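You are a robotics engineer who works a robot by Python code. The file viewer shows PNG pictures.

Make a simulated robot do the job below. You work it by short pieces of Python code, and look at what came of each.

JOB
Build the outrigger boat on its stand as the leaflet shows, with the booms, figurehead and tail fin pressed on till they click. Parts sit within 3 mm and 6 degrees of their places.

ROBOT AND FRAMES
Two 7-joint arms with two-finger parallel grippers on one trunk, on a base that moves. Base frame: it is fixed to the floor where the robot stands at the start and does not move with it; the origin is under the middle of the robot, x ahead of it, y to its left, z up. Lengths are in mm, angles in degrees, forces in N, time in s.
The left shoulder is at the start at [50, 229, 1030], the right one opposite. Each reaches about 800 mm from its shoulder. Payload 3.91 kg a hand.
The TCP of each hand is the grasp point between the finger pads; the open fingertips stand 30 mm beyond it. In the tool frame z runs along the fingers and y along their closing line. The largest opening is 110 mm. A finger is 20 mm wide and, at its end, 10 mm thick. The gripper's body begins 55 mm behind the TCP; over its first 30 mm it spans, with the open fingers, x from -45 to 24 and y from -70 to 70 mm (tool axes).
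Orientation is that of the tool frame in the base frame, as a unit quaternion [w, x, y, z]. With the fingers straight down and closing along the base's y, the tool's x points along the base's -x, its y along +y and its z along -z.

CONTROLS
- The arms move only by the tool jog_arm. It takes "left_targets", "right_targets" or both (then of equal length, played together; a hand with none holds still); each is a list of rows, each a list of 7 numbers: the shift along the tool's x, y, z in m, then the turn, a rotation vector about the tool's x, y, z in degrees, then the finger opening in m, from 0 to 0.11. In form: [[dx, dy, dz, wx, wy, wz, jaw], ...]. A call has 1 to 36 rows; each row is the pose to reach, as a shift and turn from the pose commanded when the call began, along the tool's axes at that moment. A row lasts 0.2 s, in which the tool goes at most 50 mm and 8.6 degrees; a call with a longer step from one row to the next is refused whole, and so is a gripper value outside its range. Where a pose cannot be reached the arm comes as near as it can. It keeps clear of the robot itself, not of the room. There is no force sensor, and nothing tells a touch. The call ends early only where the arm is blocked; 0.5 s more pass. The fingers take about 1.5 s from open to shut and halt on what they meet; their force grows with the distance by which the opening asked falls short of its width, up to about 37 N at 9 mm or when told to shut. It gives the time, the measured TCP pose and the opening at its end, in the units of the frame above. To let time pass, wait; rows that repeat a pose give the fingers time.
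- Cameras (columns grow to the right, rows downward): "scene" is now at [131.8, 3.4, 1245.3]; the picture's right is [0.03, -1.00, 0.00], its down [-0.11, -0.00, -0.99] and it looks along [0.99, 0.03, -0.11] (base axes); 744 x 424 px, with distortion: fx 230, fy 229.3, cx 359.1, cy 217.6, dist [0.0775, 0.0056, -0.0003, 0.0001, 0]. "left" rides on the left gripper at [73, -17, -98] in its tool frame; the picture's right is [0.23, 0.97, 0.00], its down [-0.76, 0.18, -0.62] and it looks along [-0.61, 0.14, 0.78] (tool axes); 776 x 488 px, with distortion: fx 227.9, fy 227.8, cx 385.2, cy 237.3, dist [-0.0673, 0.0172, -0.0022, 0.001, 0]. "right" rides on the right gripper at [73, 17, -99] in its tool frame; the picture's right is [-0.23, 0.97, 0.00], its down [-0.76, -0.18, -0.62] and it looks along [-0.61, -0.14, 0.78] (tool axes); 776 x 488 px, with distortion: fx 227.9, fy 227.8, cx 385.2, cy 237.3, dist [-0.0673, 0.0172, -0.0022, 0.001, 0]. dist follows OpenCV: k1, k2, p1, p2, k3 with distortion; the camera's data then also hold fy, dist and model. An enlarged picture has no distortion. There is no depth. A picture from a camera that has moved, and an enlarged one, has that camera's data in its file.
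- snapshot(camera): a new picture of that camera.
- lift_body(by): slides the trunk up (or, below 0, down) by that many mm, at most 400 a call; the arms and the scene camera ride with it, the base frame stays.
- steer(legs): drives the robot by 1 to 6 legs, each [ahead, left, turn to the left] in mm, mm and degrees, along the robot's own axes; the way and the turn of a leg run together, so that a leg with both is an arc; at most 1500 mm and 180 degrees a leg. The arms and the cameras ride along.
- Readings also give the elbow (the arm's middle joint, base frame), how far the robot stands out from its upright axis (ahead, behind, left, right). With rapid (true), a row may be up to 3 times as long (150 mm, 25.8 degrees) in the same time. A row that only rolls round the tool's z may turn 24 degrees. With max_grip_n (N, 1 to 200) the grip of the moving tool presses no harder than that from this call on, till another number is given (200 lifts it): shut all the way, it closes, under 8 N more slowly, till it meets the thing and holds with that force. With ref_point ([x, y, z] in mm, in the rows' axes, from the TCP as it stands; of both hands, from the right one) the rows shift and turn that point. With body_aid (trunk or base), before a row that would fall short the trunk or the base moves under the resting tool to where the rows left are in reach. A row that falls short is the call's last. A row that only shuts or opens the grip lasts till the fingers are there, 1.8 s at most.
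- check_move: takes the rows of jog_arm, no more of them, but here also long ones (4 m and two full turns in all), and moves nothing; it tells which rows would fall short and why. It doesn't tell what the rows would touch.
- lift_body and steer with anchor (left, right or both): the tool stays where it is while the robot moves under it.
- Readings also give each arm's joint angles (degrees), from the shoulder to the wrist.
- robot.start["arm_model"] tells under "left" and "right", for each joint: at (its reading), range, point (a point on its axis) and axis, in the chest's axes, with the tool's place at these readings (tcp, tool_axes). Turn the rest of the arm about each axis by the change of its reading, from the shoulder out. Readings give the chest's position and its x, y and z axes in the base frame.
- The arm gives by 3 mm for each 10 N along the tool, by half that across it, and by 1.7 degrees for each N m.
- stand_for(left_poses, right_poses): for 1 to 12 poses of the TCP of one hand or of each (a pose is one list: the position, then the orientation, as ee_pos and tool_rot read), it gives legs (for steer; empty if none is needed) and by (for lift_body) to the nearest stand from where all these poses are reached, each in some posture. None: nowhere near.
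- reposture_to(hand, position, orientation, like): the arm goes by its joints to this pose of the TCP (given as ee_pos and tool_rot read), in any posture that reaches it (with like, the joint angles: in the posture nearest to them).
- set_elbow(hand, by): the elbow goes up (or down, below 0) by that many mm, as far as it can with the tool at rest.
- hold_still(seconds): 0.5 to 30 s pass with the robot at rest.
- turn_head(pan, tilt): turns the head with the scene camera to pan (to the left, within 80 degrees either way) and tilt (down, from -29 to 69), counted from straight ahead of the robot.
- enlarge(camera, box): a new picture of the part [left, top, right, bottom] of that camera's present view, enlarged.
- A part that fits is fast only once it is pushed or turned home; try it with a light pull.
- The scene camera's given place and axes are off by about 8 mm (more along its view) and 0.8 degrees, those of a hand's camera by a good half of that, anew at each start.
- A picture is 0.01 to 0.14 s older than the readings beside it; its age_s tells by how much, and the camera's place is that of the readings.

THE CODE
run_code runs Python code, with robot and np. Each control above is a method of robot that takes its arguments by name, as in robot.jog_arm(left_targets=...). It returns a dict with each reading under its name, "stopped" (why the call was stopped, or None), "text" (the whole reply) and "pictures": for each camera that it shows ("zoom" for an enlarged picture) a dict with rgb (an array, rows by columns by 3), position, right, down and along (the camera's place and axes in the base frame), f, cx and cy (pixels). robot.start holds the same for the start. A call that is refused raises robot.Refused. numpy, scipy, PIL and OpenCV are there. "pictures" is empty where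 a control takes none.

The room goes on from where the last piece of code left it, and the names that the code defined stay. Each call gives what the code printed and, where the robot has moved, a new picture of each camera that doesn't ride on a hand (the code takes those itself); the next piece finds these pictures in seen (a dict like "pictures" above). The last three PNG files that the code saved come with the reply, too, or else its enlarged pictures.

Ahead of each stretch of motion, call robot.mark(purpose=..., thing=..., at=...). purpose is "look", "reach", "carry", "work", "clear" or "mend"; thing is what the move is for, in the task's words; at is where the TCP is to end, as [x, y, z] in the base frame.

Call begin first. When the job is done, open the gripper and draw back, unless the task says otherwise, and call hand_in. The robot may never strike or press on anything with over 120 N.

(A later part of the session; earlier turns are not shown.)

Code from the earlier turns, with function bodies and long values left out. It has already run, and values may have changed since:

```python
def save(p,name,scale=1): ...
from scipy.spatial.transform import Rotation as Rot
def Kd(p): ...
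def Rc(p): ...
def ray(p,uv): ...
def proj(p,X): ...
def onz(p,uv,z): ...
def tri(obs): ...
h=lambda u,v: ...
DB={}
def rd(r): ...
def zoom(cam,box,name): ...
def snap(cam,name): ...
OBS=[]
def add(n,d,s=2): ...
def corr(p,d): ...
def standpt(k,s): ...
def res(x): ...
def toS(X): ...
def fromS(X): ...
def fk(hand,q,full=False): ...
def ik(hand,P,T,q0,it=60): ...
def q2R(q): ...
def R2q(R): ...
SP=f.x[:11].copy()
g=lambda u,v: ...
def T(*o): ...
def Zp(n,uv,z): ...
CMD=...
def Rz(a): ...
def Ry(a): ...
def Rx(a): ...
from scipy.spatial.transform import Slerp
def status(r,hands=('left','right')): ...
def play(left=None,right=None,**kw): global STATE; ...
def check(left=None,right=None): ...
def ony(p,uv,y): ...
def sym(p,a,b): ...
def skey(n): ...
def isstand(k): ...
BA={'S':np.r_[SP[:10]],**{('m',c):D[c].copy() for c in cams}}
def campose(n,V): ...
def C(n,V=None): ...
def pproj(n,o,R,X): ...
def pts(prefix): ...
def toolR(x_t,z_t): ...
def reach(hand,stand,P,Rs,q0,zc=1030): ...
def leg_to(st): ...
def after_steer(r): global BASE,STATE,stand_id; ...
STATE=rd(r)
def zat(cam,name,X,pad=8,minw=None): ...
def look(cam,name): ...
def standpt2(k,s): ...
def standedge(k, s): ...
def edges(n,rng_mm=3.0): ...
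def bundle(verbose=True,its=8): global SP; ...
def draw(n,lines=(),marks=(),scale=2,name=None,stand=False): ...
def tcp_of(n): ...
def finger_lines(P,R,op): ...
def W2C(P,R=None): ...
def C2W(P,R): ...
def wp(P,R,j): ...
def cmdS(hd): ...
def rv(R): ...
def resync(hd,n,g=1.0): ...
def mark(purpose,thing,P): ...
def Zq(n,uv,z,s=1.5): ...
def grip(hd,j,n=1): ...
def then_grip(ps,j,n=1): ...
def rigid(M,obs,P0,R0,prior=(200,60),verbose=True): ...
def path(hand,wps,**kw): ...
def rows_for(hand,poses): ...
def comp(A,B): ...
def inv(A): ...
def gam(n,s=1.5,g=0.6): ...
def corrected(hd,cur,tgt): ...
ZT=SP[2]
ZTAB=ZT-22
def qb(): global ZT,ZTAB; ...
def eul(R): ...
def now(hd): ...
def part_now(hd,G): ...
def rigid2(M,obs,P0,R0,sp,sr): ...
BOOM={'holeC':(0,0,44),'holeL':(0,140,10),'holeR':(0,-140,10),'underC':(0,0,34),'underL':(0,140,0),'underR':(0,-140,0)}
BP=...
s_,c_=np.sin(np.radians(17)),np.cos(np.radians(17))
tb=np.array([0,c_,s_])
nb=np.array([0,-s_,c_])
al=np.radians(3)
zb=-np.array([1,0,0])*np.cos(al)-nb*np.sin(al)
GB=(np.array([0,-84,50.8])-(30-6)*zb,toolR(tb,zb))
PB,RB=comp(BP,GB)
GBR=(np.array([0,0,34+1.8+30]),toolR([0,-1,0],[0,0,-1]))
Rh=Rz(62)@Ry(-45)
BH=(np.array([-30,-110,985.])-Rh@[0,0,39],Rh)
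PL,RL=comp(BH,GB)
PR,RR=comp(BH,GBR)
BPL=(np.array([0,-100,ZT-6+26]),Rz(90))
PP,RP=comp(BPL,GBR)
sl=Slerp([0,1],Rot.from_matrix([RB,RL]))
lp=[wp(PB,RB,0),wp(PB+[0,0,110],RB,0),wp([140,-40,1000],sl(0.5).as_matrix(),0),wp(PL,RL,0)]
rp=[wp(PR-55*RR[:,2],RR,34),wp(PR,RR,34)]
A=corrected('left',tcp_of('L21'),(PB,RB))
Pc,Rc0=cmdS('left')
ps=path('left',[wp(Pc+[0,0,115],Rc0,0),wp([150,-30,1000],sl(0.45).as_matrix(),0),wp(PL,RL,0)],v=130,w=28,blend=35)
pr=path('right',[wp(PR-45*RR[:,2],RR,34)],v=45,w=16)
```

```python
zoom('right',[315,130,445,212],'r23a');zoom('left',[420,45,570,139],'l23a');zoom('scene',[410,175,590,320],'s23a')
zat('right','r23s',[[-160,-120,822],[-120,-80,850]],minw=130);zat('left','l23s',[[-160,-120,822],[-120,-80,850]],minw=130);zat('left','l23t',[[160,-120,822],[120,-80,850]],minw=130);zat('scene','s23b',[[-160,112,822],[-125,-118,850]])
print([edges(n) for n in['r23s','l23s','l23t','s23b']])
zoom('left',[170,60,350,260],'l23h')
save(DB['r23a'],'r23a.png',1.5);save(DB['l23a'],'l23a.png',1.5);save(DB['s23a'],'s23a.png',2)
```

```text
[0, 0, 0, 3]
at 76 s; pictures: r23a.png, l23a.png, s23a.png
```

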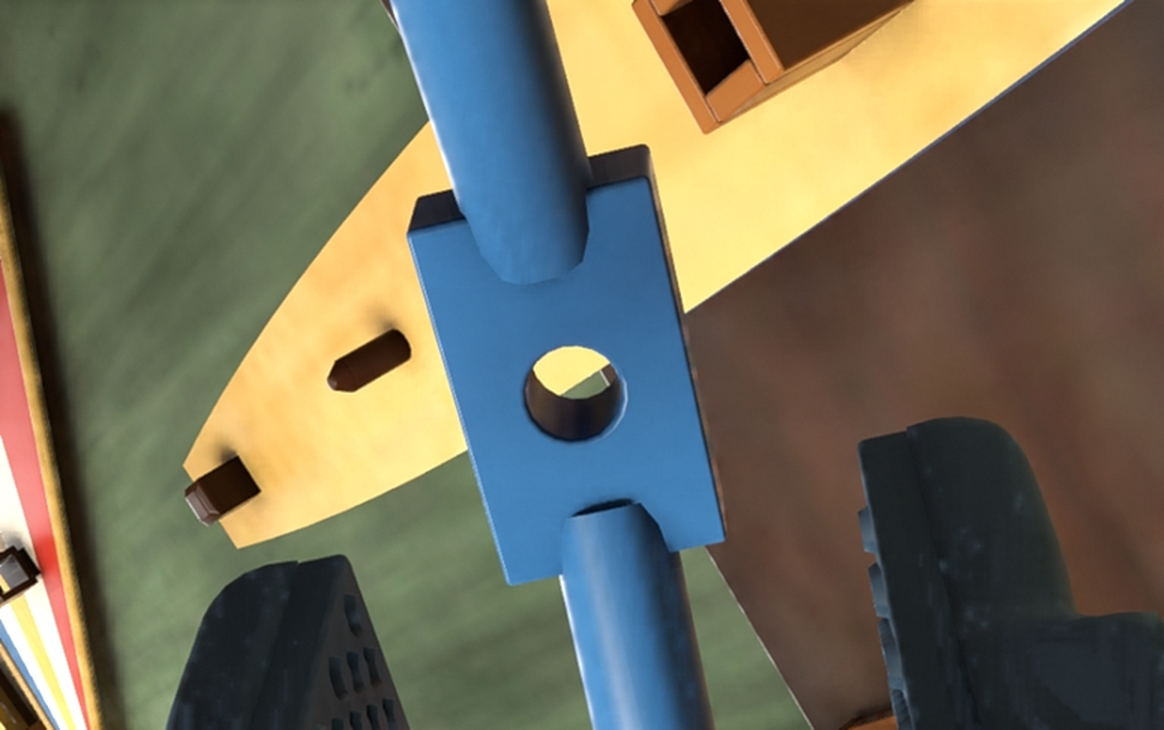

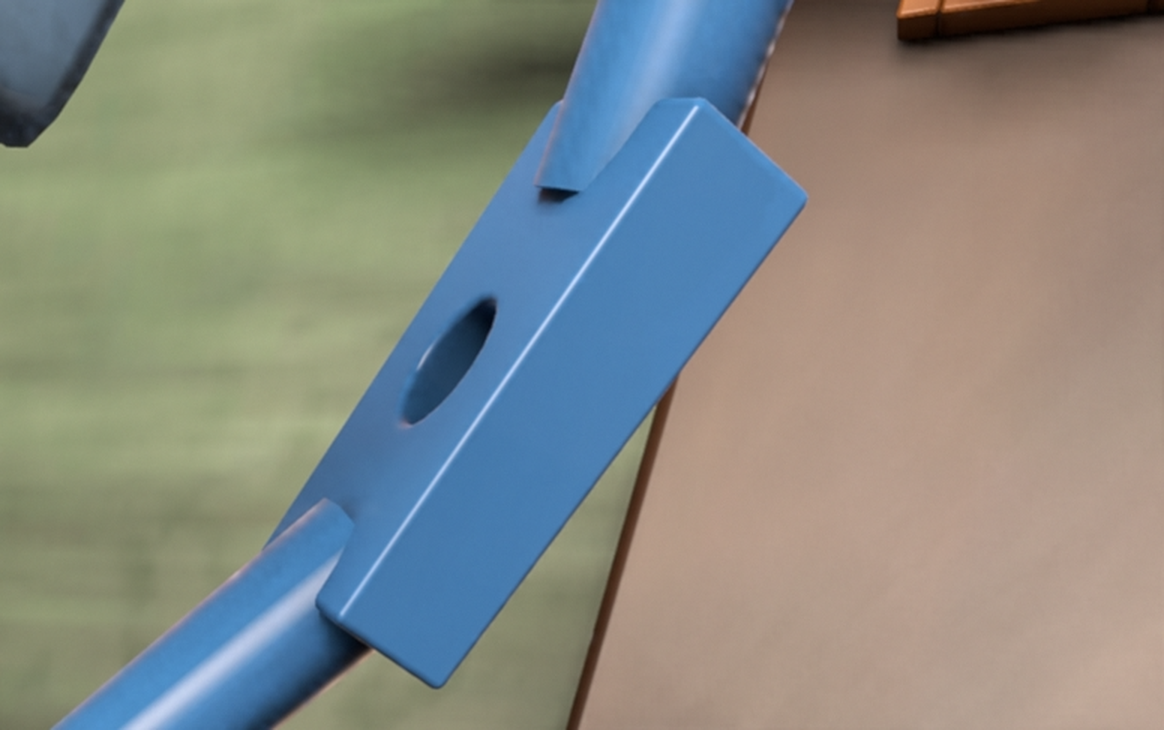

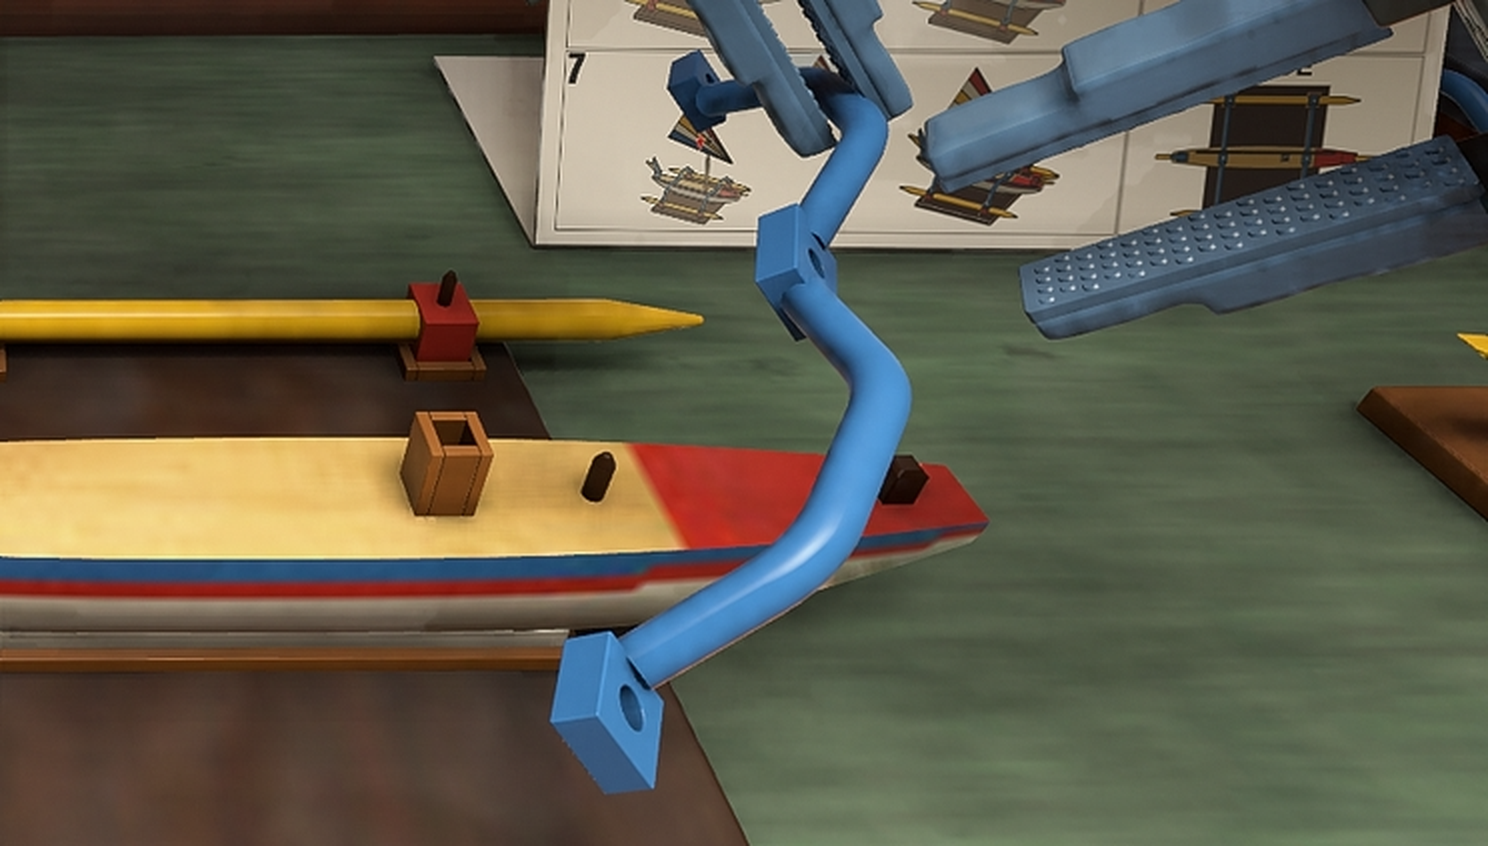

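```python
O23=[('r23a',1.5,{'Ct_fr':(407,232),'Ct_nr':(650,178),'Ct_nl':(724,540),'Ct_fl':(508,586),'holeC':(576,393)}),('l23a',1.5,{'Ct_fl':(701,97),'Cb_fl':(808,197),'Cb_fr':(438,689),'Ct_fr':(337,624),'holeC':(449,362)}),
('s23a',2,{'holeL':(632,708),'Lt_fl':(598,715),'Lb_fl':(550,720),'Lt_fr':(611,632),'Lb_fr':(567,638),'Lt_nl':(654,788),'Lb_nl':(606,793),'Ct_fl':(797,273),'Cb_fl':(756,279),'Ct_fr':(800,204),'Cb_fr':(759,217),'Rt_fr':(697,50)})]
for n,s,d in O23: add(n,{'b1c.'+k:v for k,v in d.items()},s)
# fixed marks on the seated hull and floats
add('s11a',{'H.pegA':(183,229),'H.pegF':(1401,224),'H.st_sa':(1066,223),'H.st_sf':(1185,223),'H.st_pa':(1036,141),'H.st_pf':(1148,141)})
add('r17b',{'H.pegF':(535,225),'H.st_pa':(195,209),'H.st_pf':(286,204),'H.st_sf':(346,296),'H.st_sa':(264,301),'H.bowpeg':(974,193),'FN.pegL':(266,669),'FN.pegR':(842,644)},1.5)
add('r12a',{'H.pegA':(1009,219)},1.5);add('r23a',{'H.pegA':(333,382),'H.st_sa':(705,134)},1.5)
add('s23a',{'H.pegF':(605,457),'H.st_sa':(430,455),'H.st_sf':(493,455),'H.st_pa':(416,411),'H.st_pf':(477,411),'FR.nl':(407,367),'FR.nr':(487,366)})
add('s21a',{'H.pegA':(167,582),'H.st_sa':(938,578),'H.st_sf':(1035,578),'H.st_pa':(911,506),'H.st_pf':(1003,506),'FF.pegL':(161,278),'FF.pegR':(965,277)},1.5);add('l21a',{'FF.pegL':(221,54)})
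qb();pts('H.');pts('FF')
E=comp(tcp_of('L23'),inv(GB));print('expected',E[0],eul(E[1]))
B23=rigid(BOOM,O23,*E)
print('right hand in boom frame',comp(inv(B23),tcp_of('R23'))[0],rv(comp(inv(B23),tcp_of('R23'))[1]@GBR[1].T)); resync('right','R23',0)
```

```text
med res 0.26 stand [805.98 279.   823.15  13.21 139.81  99.73  37.07  33.08  43.
  bad s21a [('H.st_sa', np.float64(2.2))] 0/0 edges
  bad s23a [('b1c.Ct_fl', np.float64(2.2))] 0/0 edges
H.pegA [  0.05  99.36 896.04]
H.pegF [   0.53 -100.16  895.72]
H.st_pa [  9.59 -41.22 906.2 ]
H.st_pf [  9.54 -59.52 905.89]
H.st_sa [ -8.92 -41.13 905.73]
H.st_sf [ -8.91 -59.51 905.77]
FF.pegL [139.48 100.53 860.42]
expected [-14.77 -85.25 960.65] [ 61.86   0.14 -45.04]
P [-16.51 -84.66 963.95] yaw,pitch(u),roll(v) [ 63.     1.97 -46.35] sd [0.09 0.17 0.14 0.24 0.17 0.06] med 1.42 [(('l23a', 'Ct_fl'), 2.6), (('l23a', 'Cb_fl'), 2.7), (('l23a', 'Cb_fr'), 4.4), (('l23a', 'holeC'), 2.7), (('s23a', 'Lb_fr'), 2.1), (('s23a', 'Lb_nl'), 2.0), (('s23a', 'Ct_fl'), 2.7)]
right hand in boom frame [ -2.66   4.7  108.61] [-1.96  1.09  1.  ]
right seen [ -54.98 -155.33 1037.11] minus cmd [-0.93 -0.54  1.34] [ 0.17 -0.21  0.31]
at 76 s; pictures: none, as the robot has not moved
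```

```python
PR,RR=comp(B23,(GBR[0]+[0,0,0.8],GBR[1])); A=corrected('right',tcp_of('R23'),(PR,RR))
mark('mend','boom',PR)
ps=path('right',[wp(A[0]-18*RR[:,2],A[1],30),wp(*A,30)],v=50,blend=8)
if check(right=ps):
    play(right=ps);look('right','R24');look('left','L24');look('scene','S24')
    zoom('right',[315,150,455,240],'r24a');zoom('left',[400,30,580,145],'l24a')
    save(DB['r24a'],'r24a.png',1.5);save(DB['l24a'],'l24a.png',1.5)
```

```text
7 rows: every row is in reach
t=77.7 stopped=None
 right: S=[ -36.83 -126.32 1008.4 ] err(S)=[-1.65  1.63 -0.15] rot=[-0.18  0.07  0.08] open=30.0 q=[125.4, 26.4, -118.2, 93.4, -18.3, 50.3, 30.4] elbow=[-378.79 -340.33 1190.3 ]
 chest=[380.6, 296.6, 1031.1] base=[380.4, 298.1, -22.3]
["right joints allow a turn about the tool's z of: [170.0, -230.0]"]
at 78 s; pictures: scene, r24a.png, l24a.png
```

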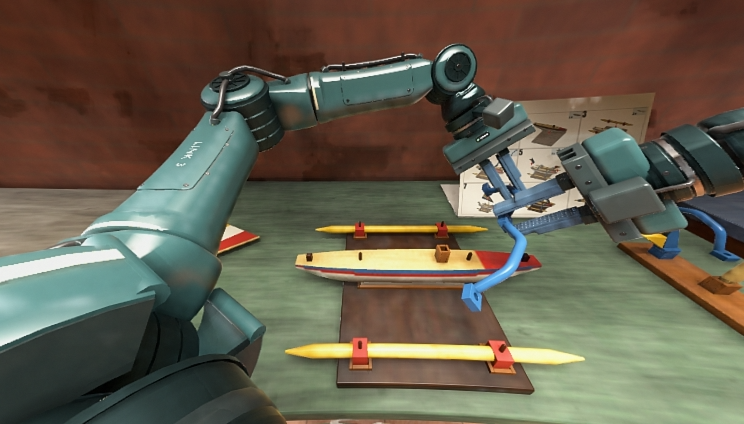

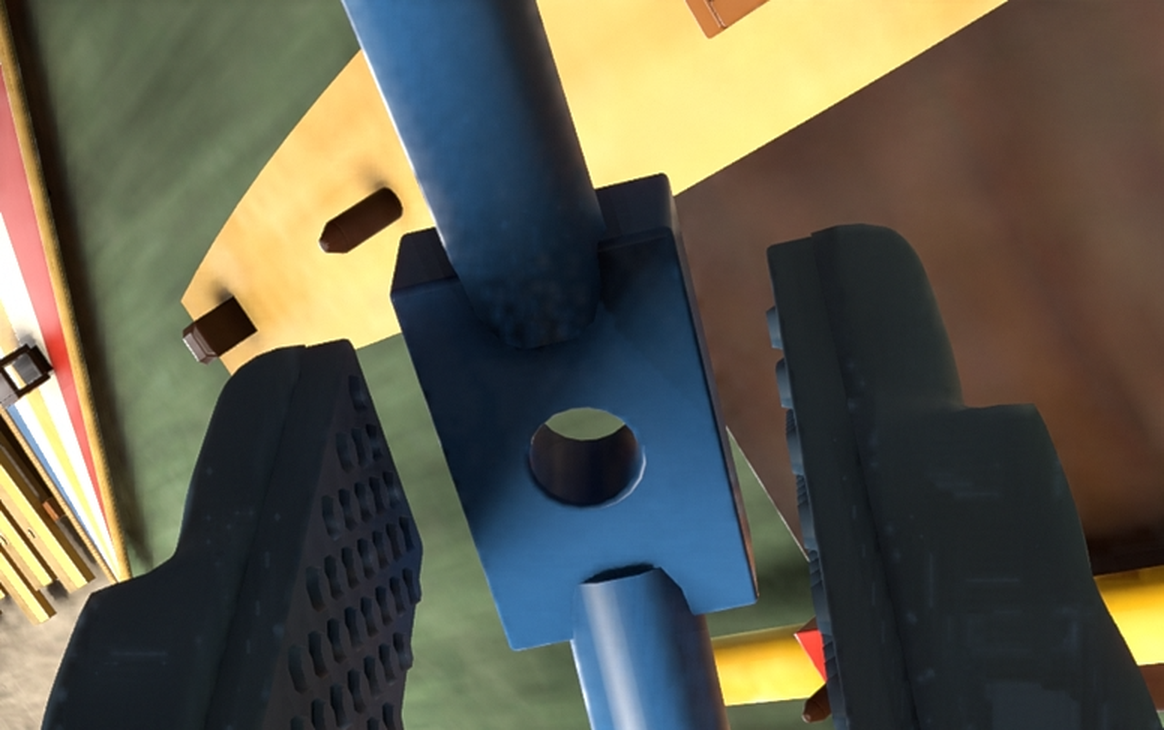

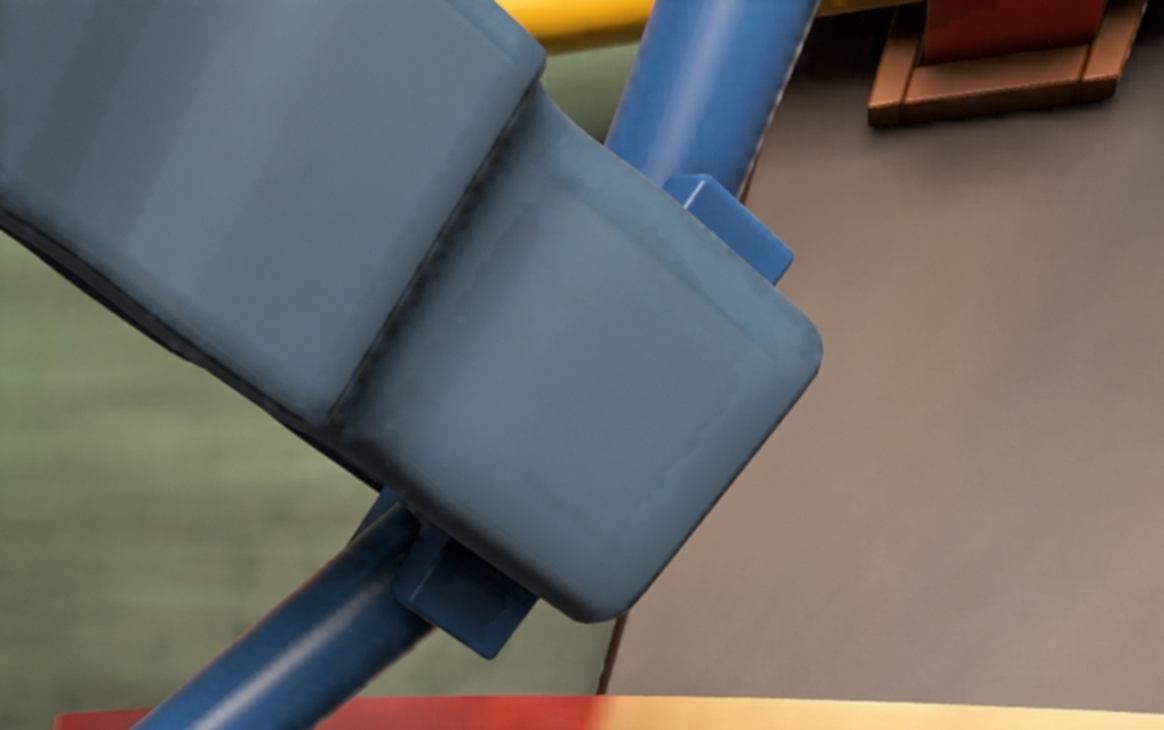

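```python
O24=[('r24a',1.5,{'Ct_fr':(390,294),'Ct_nr':(672,229),'Ct_nl':(755,602),'Ct_fl':(511,651),'holeC':(588,456),'Cb_fr':(402,233),'Cb_nr':(668,173)})]
X=rigid2(BOOM,O24,*B23,[4,4,4],[.3,.3,.3]); print('right hand in boom frame',comp(inv(X),tcp_of('R24'))[0],rv(comp(inv(X),tcp_of('R24'))[1]@GBR[1].T))
X2=rigid2(BOOM,[('l24a',1.5,{'Ct_fl':(704,174),'Cb_fl':(796,258),'Cb_fr':(490,660),'Ct_fr':(406,607)})],*B23,[1,1,1],[.3,.3,.3])
p=C('l24a')
for uv in[(800,395),(650,585)]:
    v=X2[1].T@(Rz(-SP[3])@ray(p,np.array(uv)/1.5-.5));o=X2[1].T@(toS(p['position'])-X2[0])
    print([ (o+v*(x-o[0])/v[0]).round(1) for x in(15,20,23)])
draw('r24a',lines=finger_lines(*tcp_of('R24'),30),scale=1.2)
```

```text
P [-15.85 -83.3  963.33] yaw,pitch(u),roll(v) [ 62.95   1.79 -46.42] sd [0.17 0.33 0.19 0.24 0.17 0.19] med 0.63 [(('r24a', 'holeC'), 2.2)]
right hand in boom frame [ 0.58 -0.57 65.79] [ 0.07  0.45 -0.23]
P [-16.54 -84.53 963.89] yaw,pitch(u),roll(v) [ 62.69   1.95 -46.13] sd [0.2  0.2  0.38 0.3  0.29 0.21] med 1.42 [(('l24a', 'Cb_fr'), 2.6), (('l24a', 'Ct_fr'), 2.2)]
[array([15. ,  9.3, 29.5]), array([20. ,  8.4, 32.3]), array([23. ,  7.8, 34.1])]
[array([15. , -5.3, 29.4]), array([20. , -5.6, 32.3]), array([23. , -5.8, 34. ])]
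at 78 s; pictures: r24a_o.png
```

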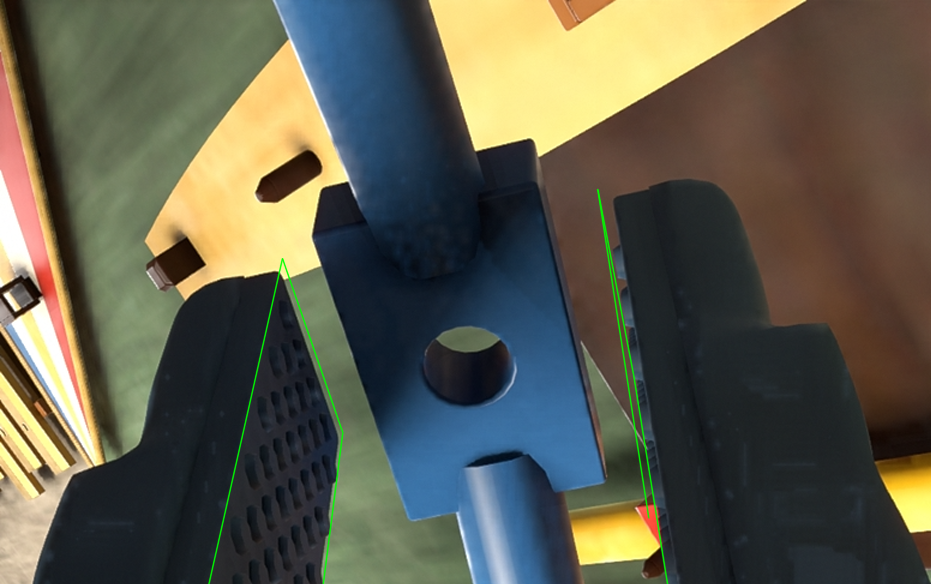

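```python
play(right=grip('right',0,2))
if 17<STATE['right_opening']<22:
    Pc,Rc0=cmdS('left'); Pr,Rr=cmdS('right')
    mark('clear','boom',Pc-50*Rc0[:,2]); play(left=grip('left',24))
    GB1=(np.array([0,-0.5,65.8]),GBR[1]); ZB=ZT-6+26
    PP,RP=comp((np.array([0,-100,ZB+24]),Rz(90)),GB1)
    sr=Slerp([0,1],Rot.from_matrix([Rr,RP]))
    RO=toolR([0,1,0],[0,-0.3,-1])
    pl=path('left',[wp(Pc-55*Rc0[:,2],Rc0,24),wp([60,90,1010],RO,24)],blend=25,v=120)
    pr=[tuple(CMD['right'])]*4+path('right',[wp(PP+[-5,-5,55],sr(0.95).as_matrix(),0),wp(PP,RP,0)],v=90,w=28,blend=15)
    if check(left=pl,right=pr):
        mark('carry','boom',PP-[0,0,24]); play(left=pl,right=pr)
        look('left','L25');look('scene','S25');look('right','R25');save(DB['L25'],'L25.png',1.5);save(DB['R25'],'R25.png',1.5)
```

```text
t=78.7 stopped=None
 right: S=[ -36.83 -126.32 1008.3 ] err(S)=[-1.65  1.63 -0.25] rot=[-0.29  0.08  0.07] open=18.8 q=[125.4, 26.4, -118.2, 93.4, -18.3, 50.3, 30.4] elbow=[-378.79 -340.33 1190.3 ]
 chest=[380.6, 296.6, 1031.1] base=[380.4, 298.1, -22.3]
["right joints allow a turn about the tool's z of: [170.0, -230.0]"]
t=79.3 stopped=None
 left: S=[  51.52 -142.03 1013.8 ] err(S)=[2.7  1.04 2.66] rot=[-0.3   0.05 -0.04] open=24.1 q=[109.1, 36.0, -96.2, 84.5, 131.0, -62.5, 67.4] elbow=[  61.1   264.54 1113.2 ]
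 chest=[380.6, 296.6, 1031.1] base=[380.4, 298.1, -22.3]
["left joints allow a turn about the tool's z of: [250.0, -120.0]"]
19 rows: every row is in reach
t=83.4 stopped=None
 left: S=[  61.14   91.45 1009.3 ] err(S)=[ 0.03  1.77 -0.7 ] rot=[-0.42  0.05  0.37] open=24.1 q=[116.1, 67.7, -89.0, 115.5, 111.5, -91.1, -3.0] elbow=[  26.47  426.85 1090.7 ]
 right: S=[  -0.02 -102.09  933.2 ] err(S)=[-1.45 -1.83  0.25] rot=[0.   0.   0.05] open=18.8 q=[128.4, -7.0, -126.8, 74.4, -38.3, 69.8, 22.8] elbow=[-269.74 -200.45 1213.6 ]
 chest=[380.6, 296.5, 1031.3] base=[380.4, 298.1, -22.3]
["left joints allow a turn about the tool's z of: [170.0, -180.0]", "right joints allow a turn about the tool's z of: [160.0, -210.0]"]
at 83 s; pictures: scene, L25.png, R25.png
```

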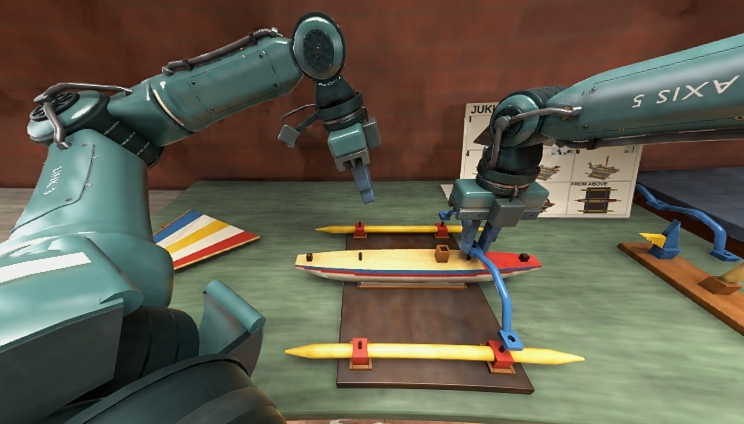

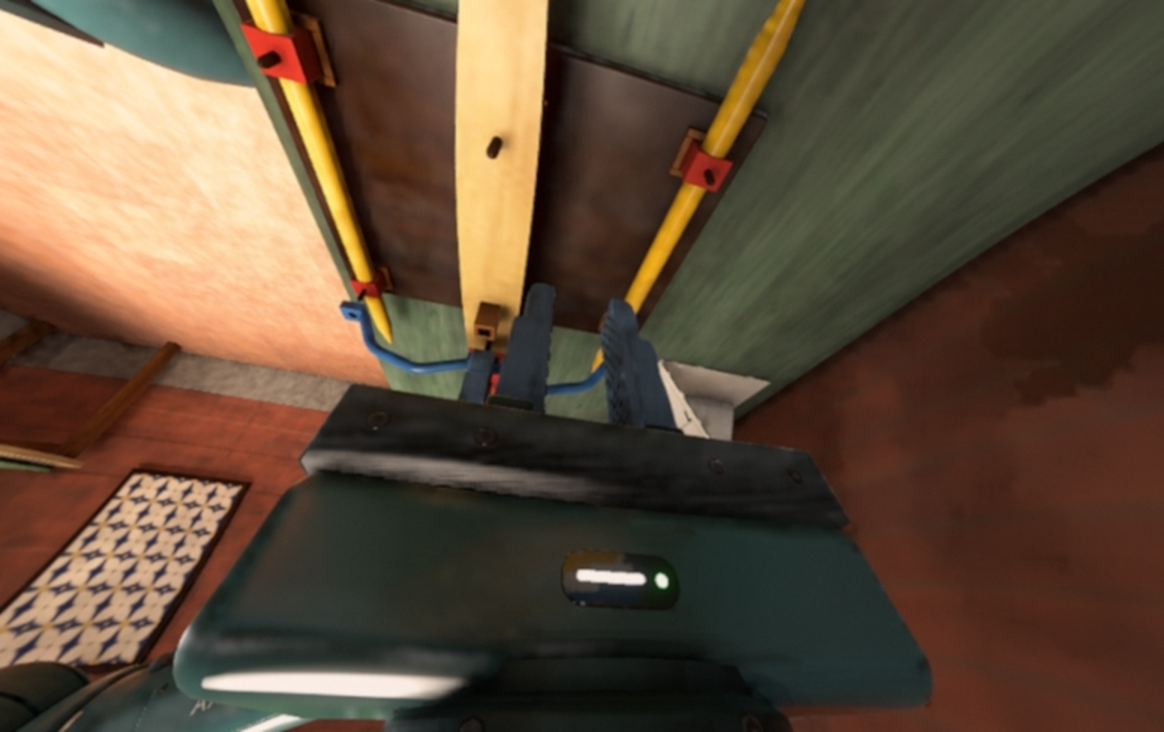

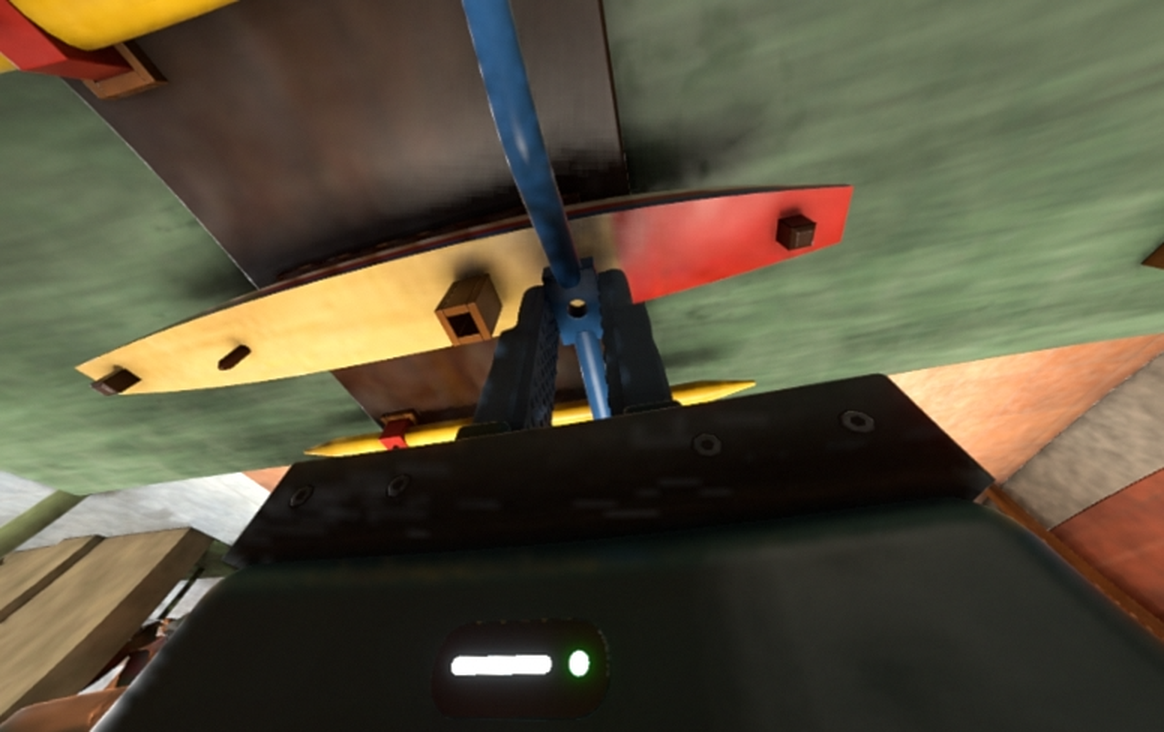

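```python
zat('scene','s25a',[[-140,-100,822],[-140,-100,880]],minw=100);zat('scene','s25b',[[140,-100,822],[140,-100,880],[0,-50,880]],minw=100)
zoom('left',[200,165,345,256],'l25a');zoom('right',[270,150,450,263],'r25a')
zat('left','l25s',[[140,100,822],[0,100,890]],minw=200);zat('left','l25t',[[-140,100,822],[-140,100,850]],minw=130);zat('scene','s25c',[[-160,112,822],[-125,-118,850]])
print([edges(n) for n in['l25s','l25t','s25a','s25b','s25c','l25a']])
save(DB['s25a'],'s25a.png',1.5);save(DB['s25b'],'s25b.png',1.5);save(DB['l25a'],'l25a.png',1.5)
```

```text
[1, 0, 1, 0, 3, 1]
at 83 s; pictures: s25a.png, s25b.png, l25a.png
```

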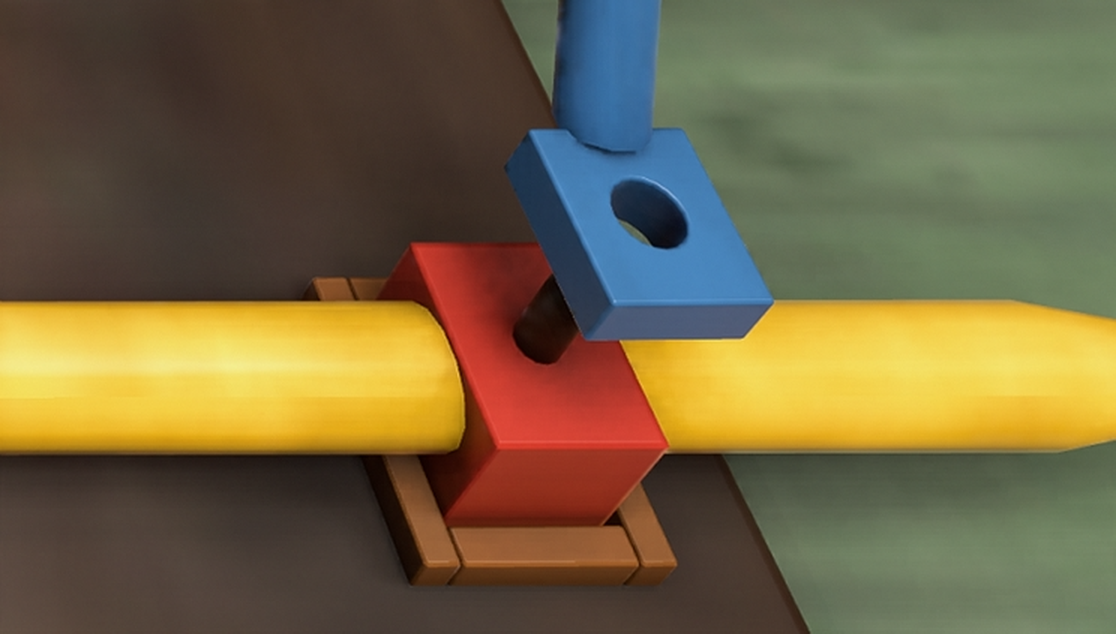

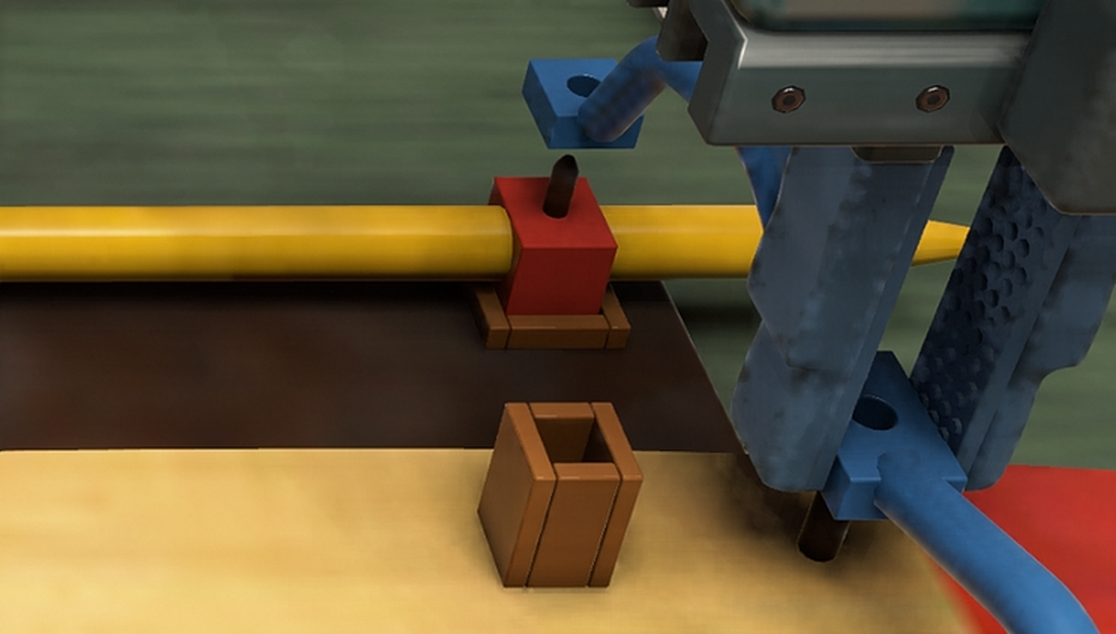

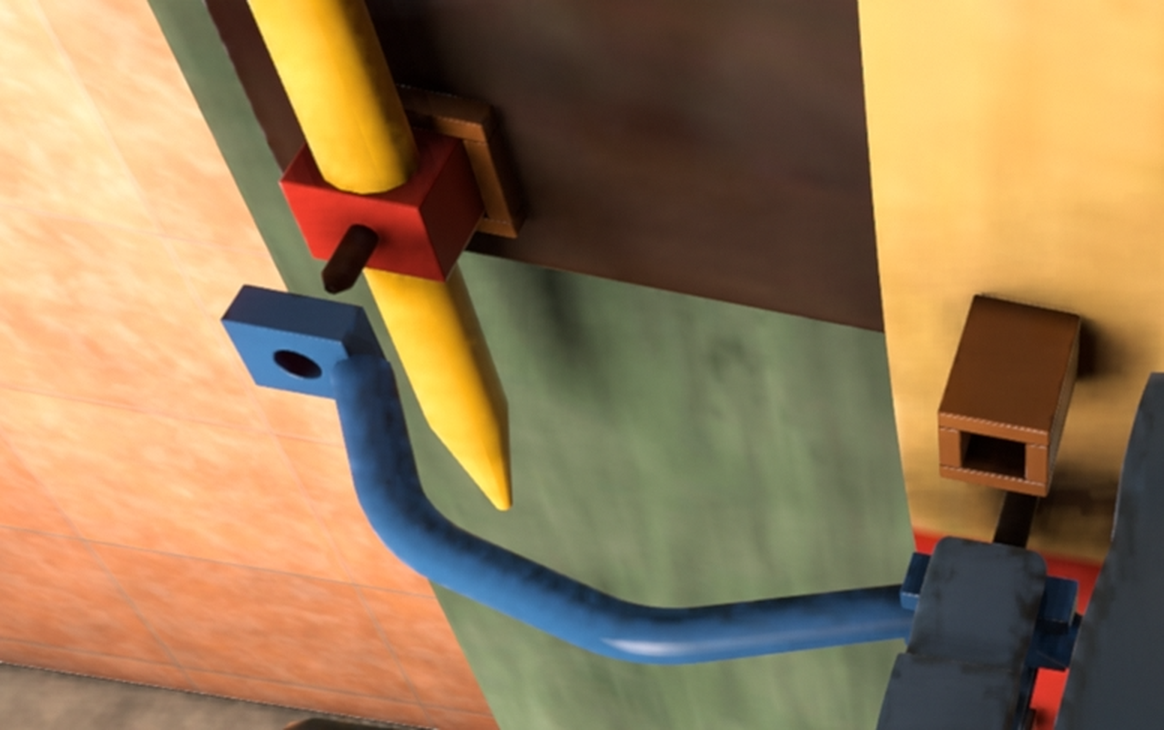

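```python
O25=[('s25a',1.5,{'holeL':(649,213),'Lt_fr':(531,129),'Lt_nr':(683,128),'Lt_fl':(611,303),'Lt_nl':(774,301),'Lb_fl':(582,340),'Lb_nl':(745,338),'Lb_fr':(505,166)}),
('s25b',1.5,{'holeR':(586,86),'Rt_fr':(530,60),'Rb_fl':(549,149),'Rb_nl':(636,148),'Cb_fl':(833,520),'holeC':(874,413),'Ct_nl':(966,479)}),
('l25a',1.5,{'holeL':(297,364),'Lt_fl':(222,319),'Lb_fl':(244,285),'Lb_fr':(362,307),'Lt_nl':(257,385),'Cb_fl':(915,551),'Cb_fr':(1078,580)})]
for n,s,d in O25: add(n,{'b1d.'+k:v for k,v in d.items()},s)
add('s25a',{'NR.nl':(422,567),'NR.nr':(677,566),'NR.fl':(314,278),'FN.Rt_fl':(412,243),'FN.Rt_nl':(497,447),'FN.Rt_nr':(669,446)},1.5)
add('s25b',{'FR.nl':(490,331),'FR.nr':(630,330),'FF.pegR':(568,158),'H.st_sa':(536,481),'H.st_sf':(643,480),'H.st_pa':(506,403),'H.st_pf':(610,403)},1.5)
add('l25a',{'FN.pegR':(332,289),'NR.fl':(481,123),'NR.fr':(517,238),'H.st_sa':(938,411),'H.st_pa':(1048,431),'H.st_pf':(1046,497),'H.st_sf':(940,477),'FN.Rt_nl':(279,182),'FN.Rt_fl':(419,205)},1.5)
add('s16a',{'FN.pegR':(1367,344),'FN.pegL':(141,347)})
qb();pts('H.peg');pts('FF');pts('FN')
E=comp(tcp_of('R25'),inv(GB1));print('expected',E[0],eul(E[1]))
B25=rigid2(BOOM,O25,*E,[3,3,3],[1.5,1.5,1.5])
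for k in['underL','underC','underR']: print(k,B25[1]@BOOM[k]+B25[0])
print('far peg',Zq('s25b',(568,158),ZT-6+42.3)); resync('right','R25',0)
```

```text
med res 0.27 stand [806.04 279.05 823.07  13.21 139.82  99.76  37.07  33.08  43.
  bad r17b [('H.st_pf', np.float64(2.6))] 0/2 edges
  bad l25a [('FN.Rt_fl', np.float64(2.1))] 0/1 edges
H.pegA [  0.03  99.35 896.01]
H.pegF [   0.45 -100.12  895.77]
FF.pegL [139.49 100.56 860.38]
FF.pegR [-20.   -27.   984.32]
FN.Rt_fl [-126.53  -88.51  844.  ]
FN.Rt_nl [-152.43  -88.27  844.4 ]
FN.pegL [-139.36  100.61  859.6 ]
FN.pegR [-139.49  -99.29  859.81]
expected [ -0.89 -99.41 867.16] [90.07 -0.05 -0.05]
P [   0.94 -100.84  868.81] yaw,pitch(u),roll(v) [90.46 -0.44  0.56] sd [0.06 0.09 0.1  0.21 0.04 0.03] med 1.5 [(('s25a', 'Lt_fr'), 2.3), (('s25a', 'Lb_fr'), 2.4), (('s25b', 'holeC'), 2.4), (('s25b', 'Ct_nl'), 2.5), (('l25a', 'Lb_fl'), 2.1), (('l25a', 'Lb_fr'), 2.6), (('l25a', 'Cb_fr'), 2.1)]
underL [-139.05 -101.97  867.75]
underC [   0.68 -100.51  902.81]
underR [140.94 -99.71 869.88]
far peg [140.57 -99.56 859.37]
right seen [ -0.44 -99.47 932.96] minus cmd [-0.92  0.51  0.01] [ 0.05 -0.05  0.07]
at 83 s; pictures: none, as the robot has not moved
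```

```python
OBS[:]=[o for o in OBS if not(o[0]=='s25b' and o[1]=='FF.pegR')]; BA.pop('FF.pegR',None); qb()
ZB=ZT-6+26.5
TB=lambda dz:(np.array([0.5,-99.7,ZB+dz]),Rz(89.95))
A=corrected('right',B25,TB(19));B=corrected('right',B25,TB(5))
play(right=path('right',[wp(*A,0),wp(*B,0)],v=20))
def views26(k):
    look('left',f'L{k}');look('scene',f'S{k}');look('right',f'R{k}')
    zoom('scene',[452,305,552,362],f's{k}a') if 0 else None
    zat('scene',f's{k}a',[[-140,-100,822],[-140,-100,880]],minw=100);zat('scene',f's{k}b',[[140,-100,822],[140,-100,880],[0,-50,880]],minw=100);zoom('left',[200,165,345,256],f'l{k}a')
    for n in(f's{k}a',f's{k}b',f'l{k}a'): save(DB[n],n+'.png',1.5)
views26(26)
```

```text
med res 0.27 stand [806.04 279.05 823.07  13.21 139.83  99.76  37.07  33.08  43.
t=85.2 stopped=None
 right: S=[   0.44 -101.64  914.6 ] err(S)=[-0.98 -1.85  1.89] rot=[-0.03 -0.16 -0.02] open=18.8 q=[126.5, -7.3, -127.6, 74.9, -38.9, 68.0, 23.6] elbow=[-266.73 -203.57 1202.5 ]
 chest=[380.7, 296.6, 1031.3] base=[380.4, 298.1, -22.3]
["right joints allow a turn about the tool's z of: [160.0, -210.0]"]
at 85 s; pictures: scene, s26a.png, s26b.png, l26a.png
```

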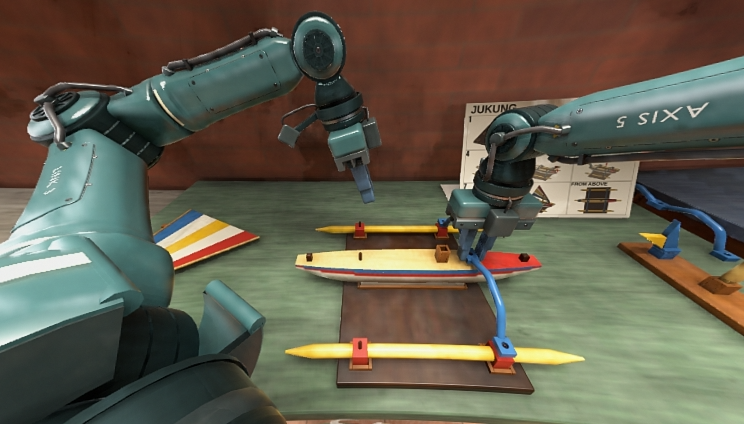

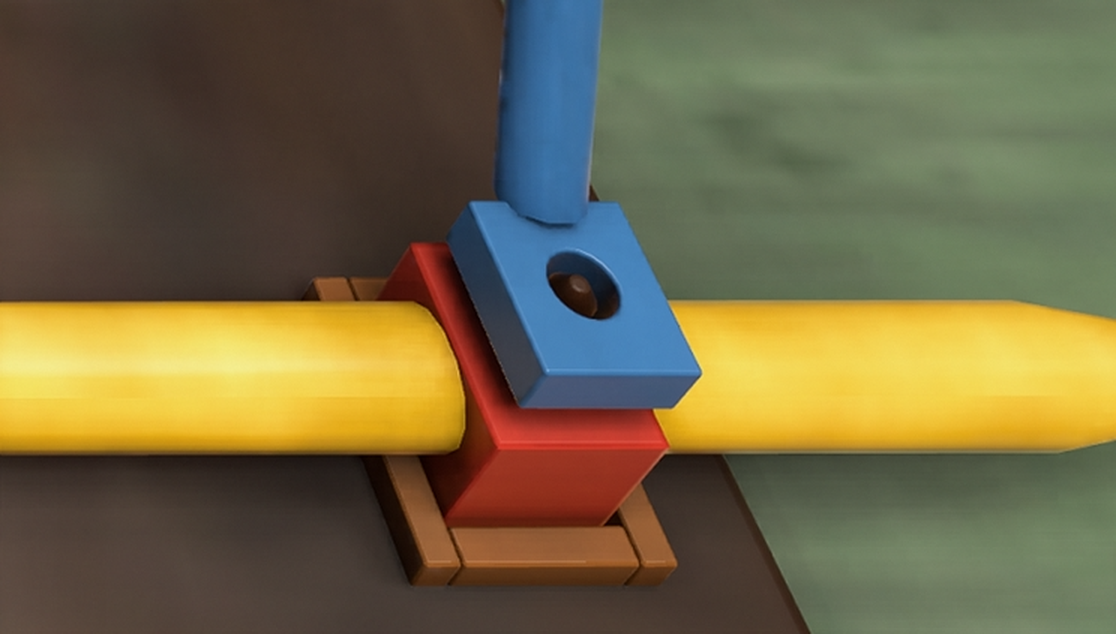

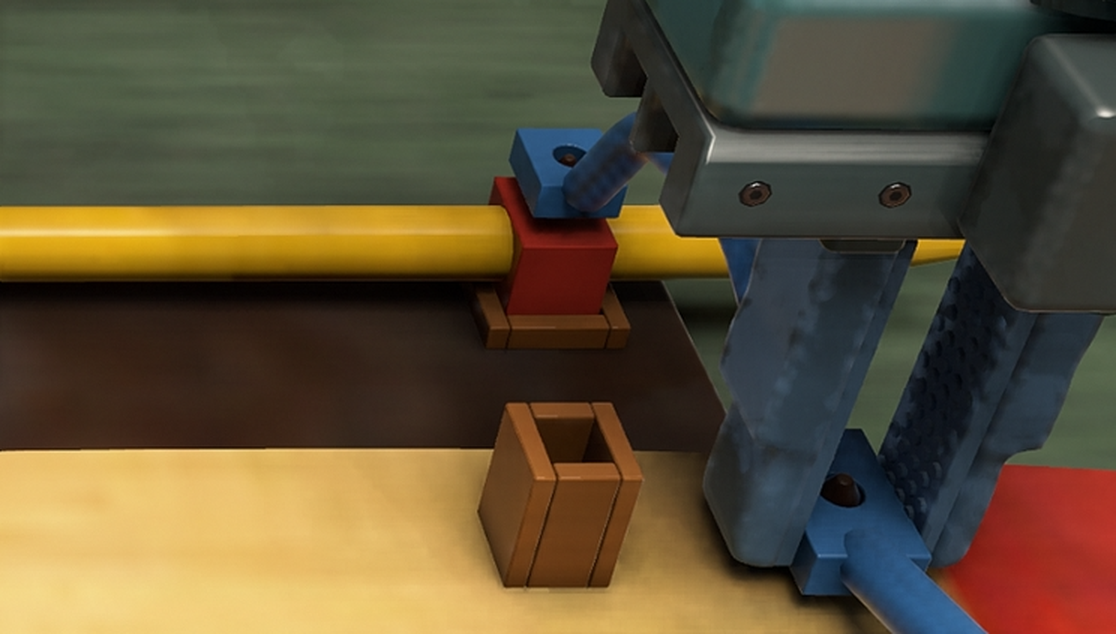

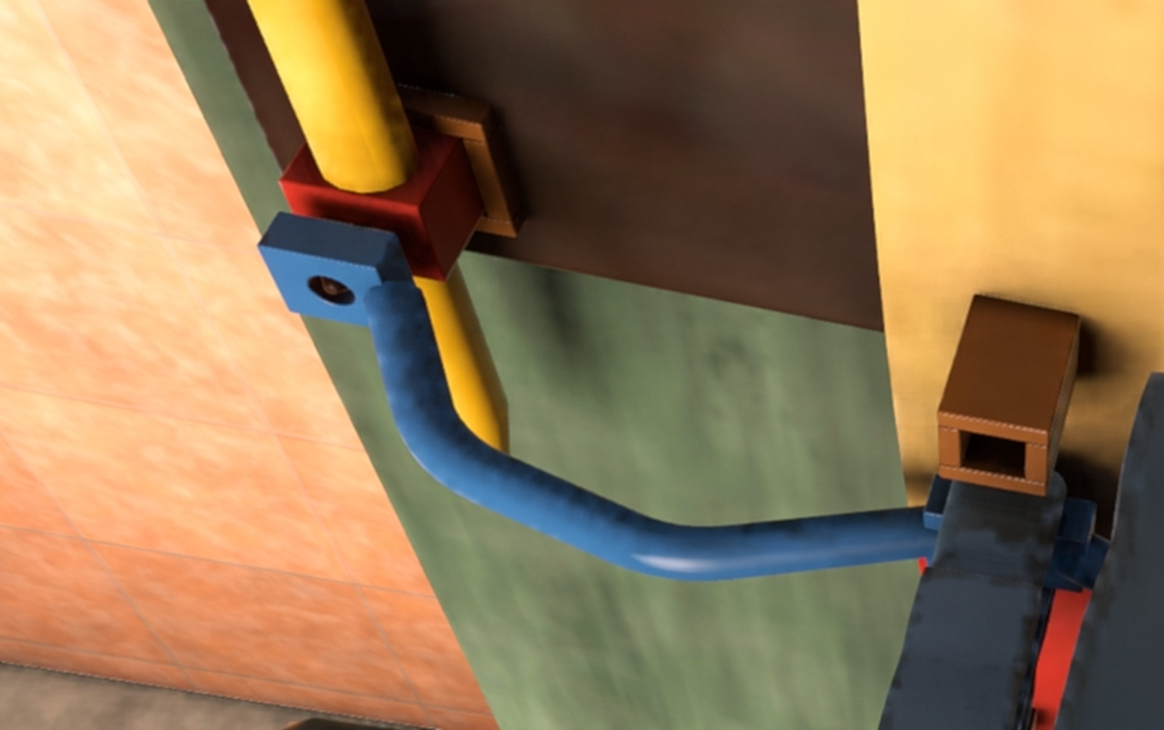

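```python
Pc,Rc0=cmdS('right'); mark('work','boom',Pc-[0,0,6])
play(right=path('right',[wp(Pc-[0,0,14],Rc0,0)],v=14))
views26(27); resync('right','R27',0)
```

```text
t=86.8 stopped=None
 right: S=[   0.03 -100.31  909.6 ] err(S)=[-1.38 -0.53 10.89] rot=[-0.47 -0.32  0.1 ] open=18.8 q=[124.2, -6.3, -125.1, 75.0, -43.2, 68.9, 25.8] elbow=[-261.67 -209.99 1194.1 ]
 chest=[380.3, 296.7, 1030.7] base=[380.4, 298.1, -22.3]
["right joints allow a turn about the tool's z of: [160.0, -210.0]"]
right seen [  0.18 -99.86 909.32] minus cmd [-0.34 -0.39 10.61] [-0.38 -0.15  0.06]
at 87 s; pictures: scene, s27a.png, s27b.png, l27a.png
```

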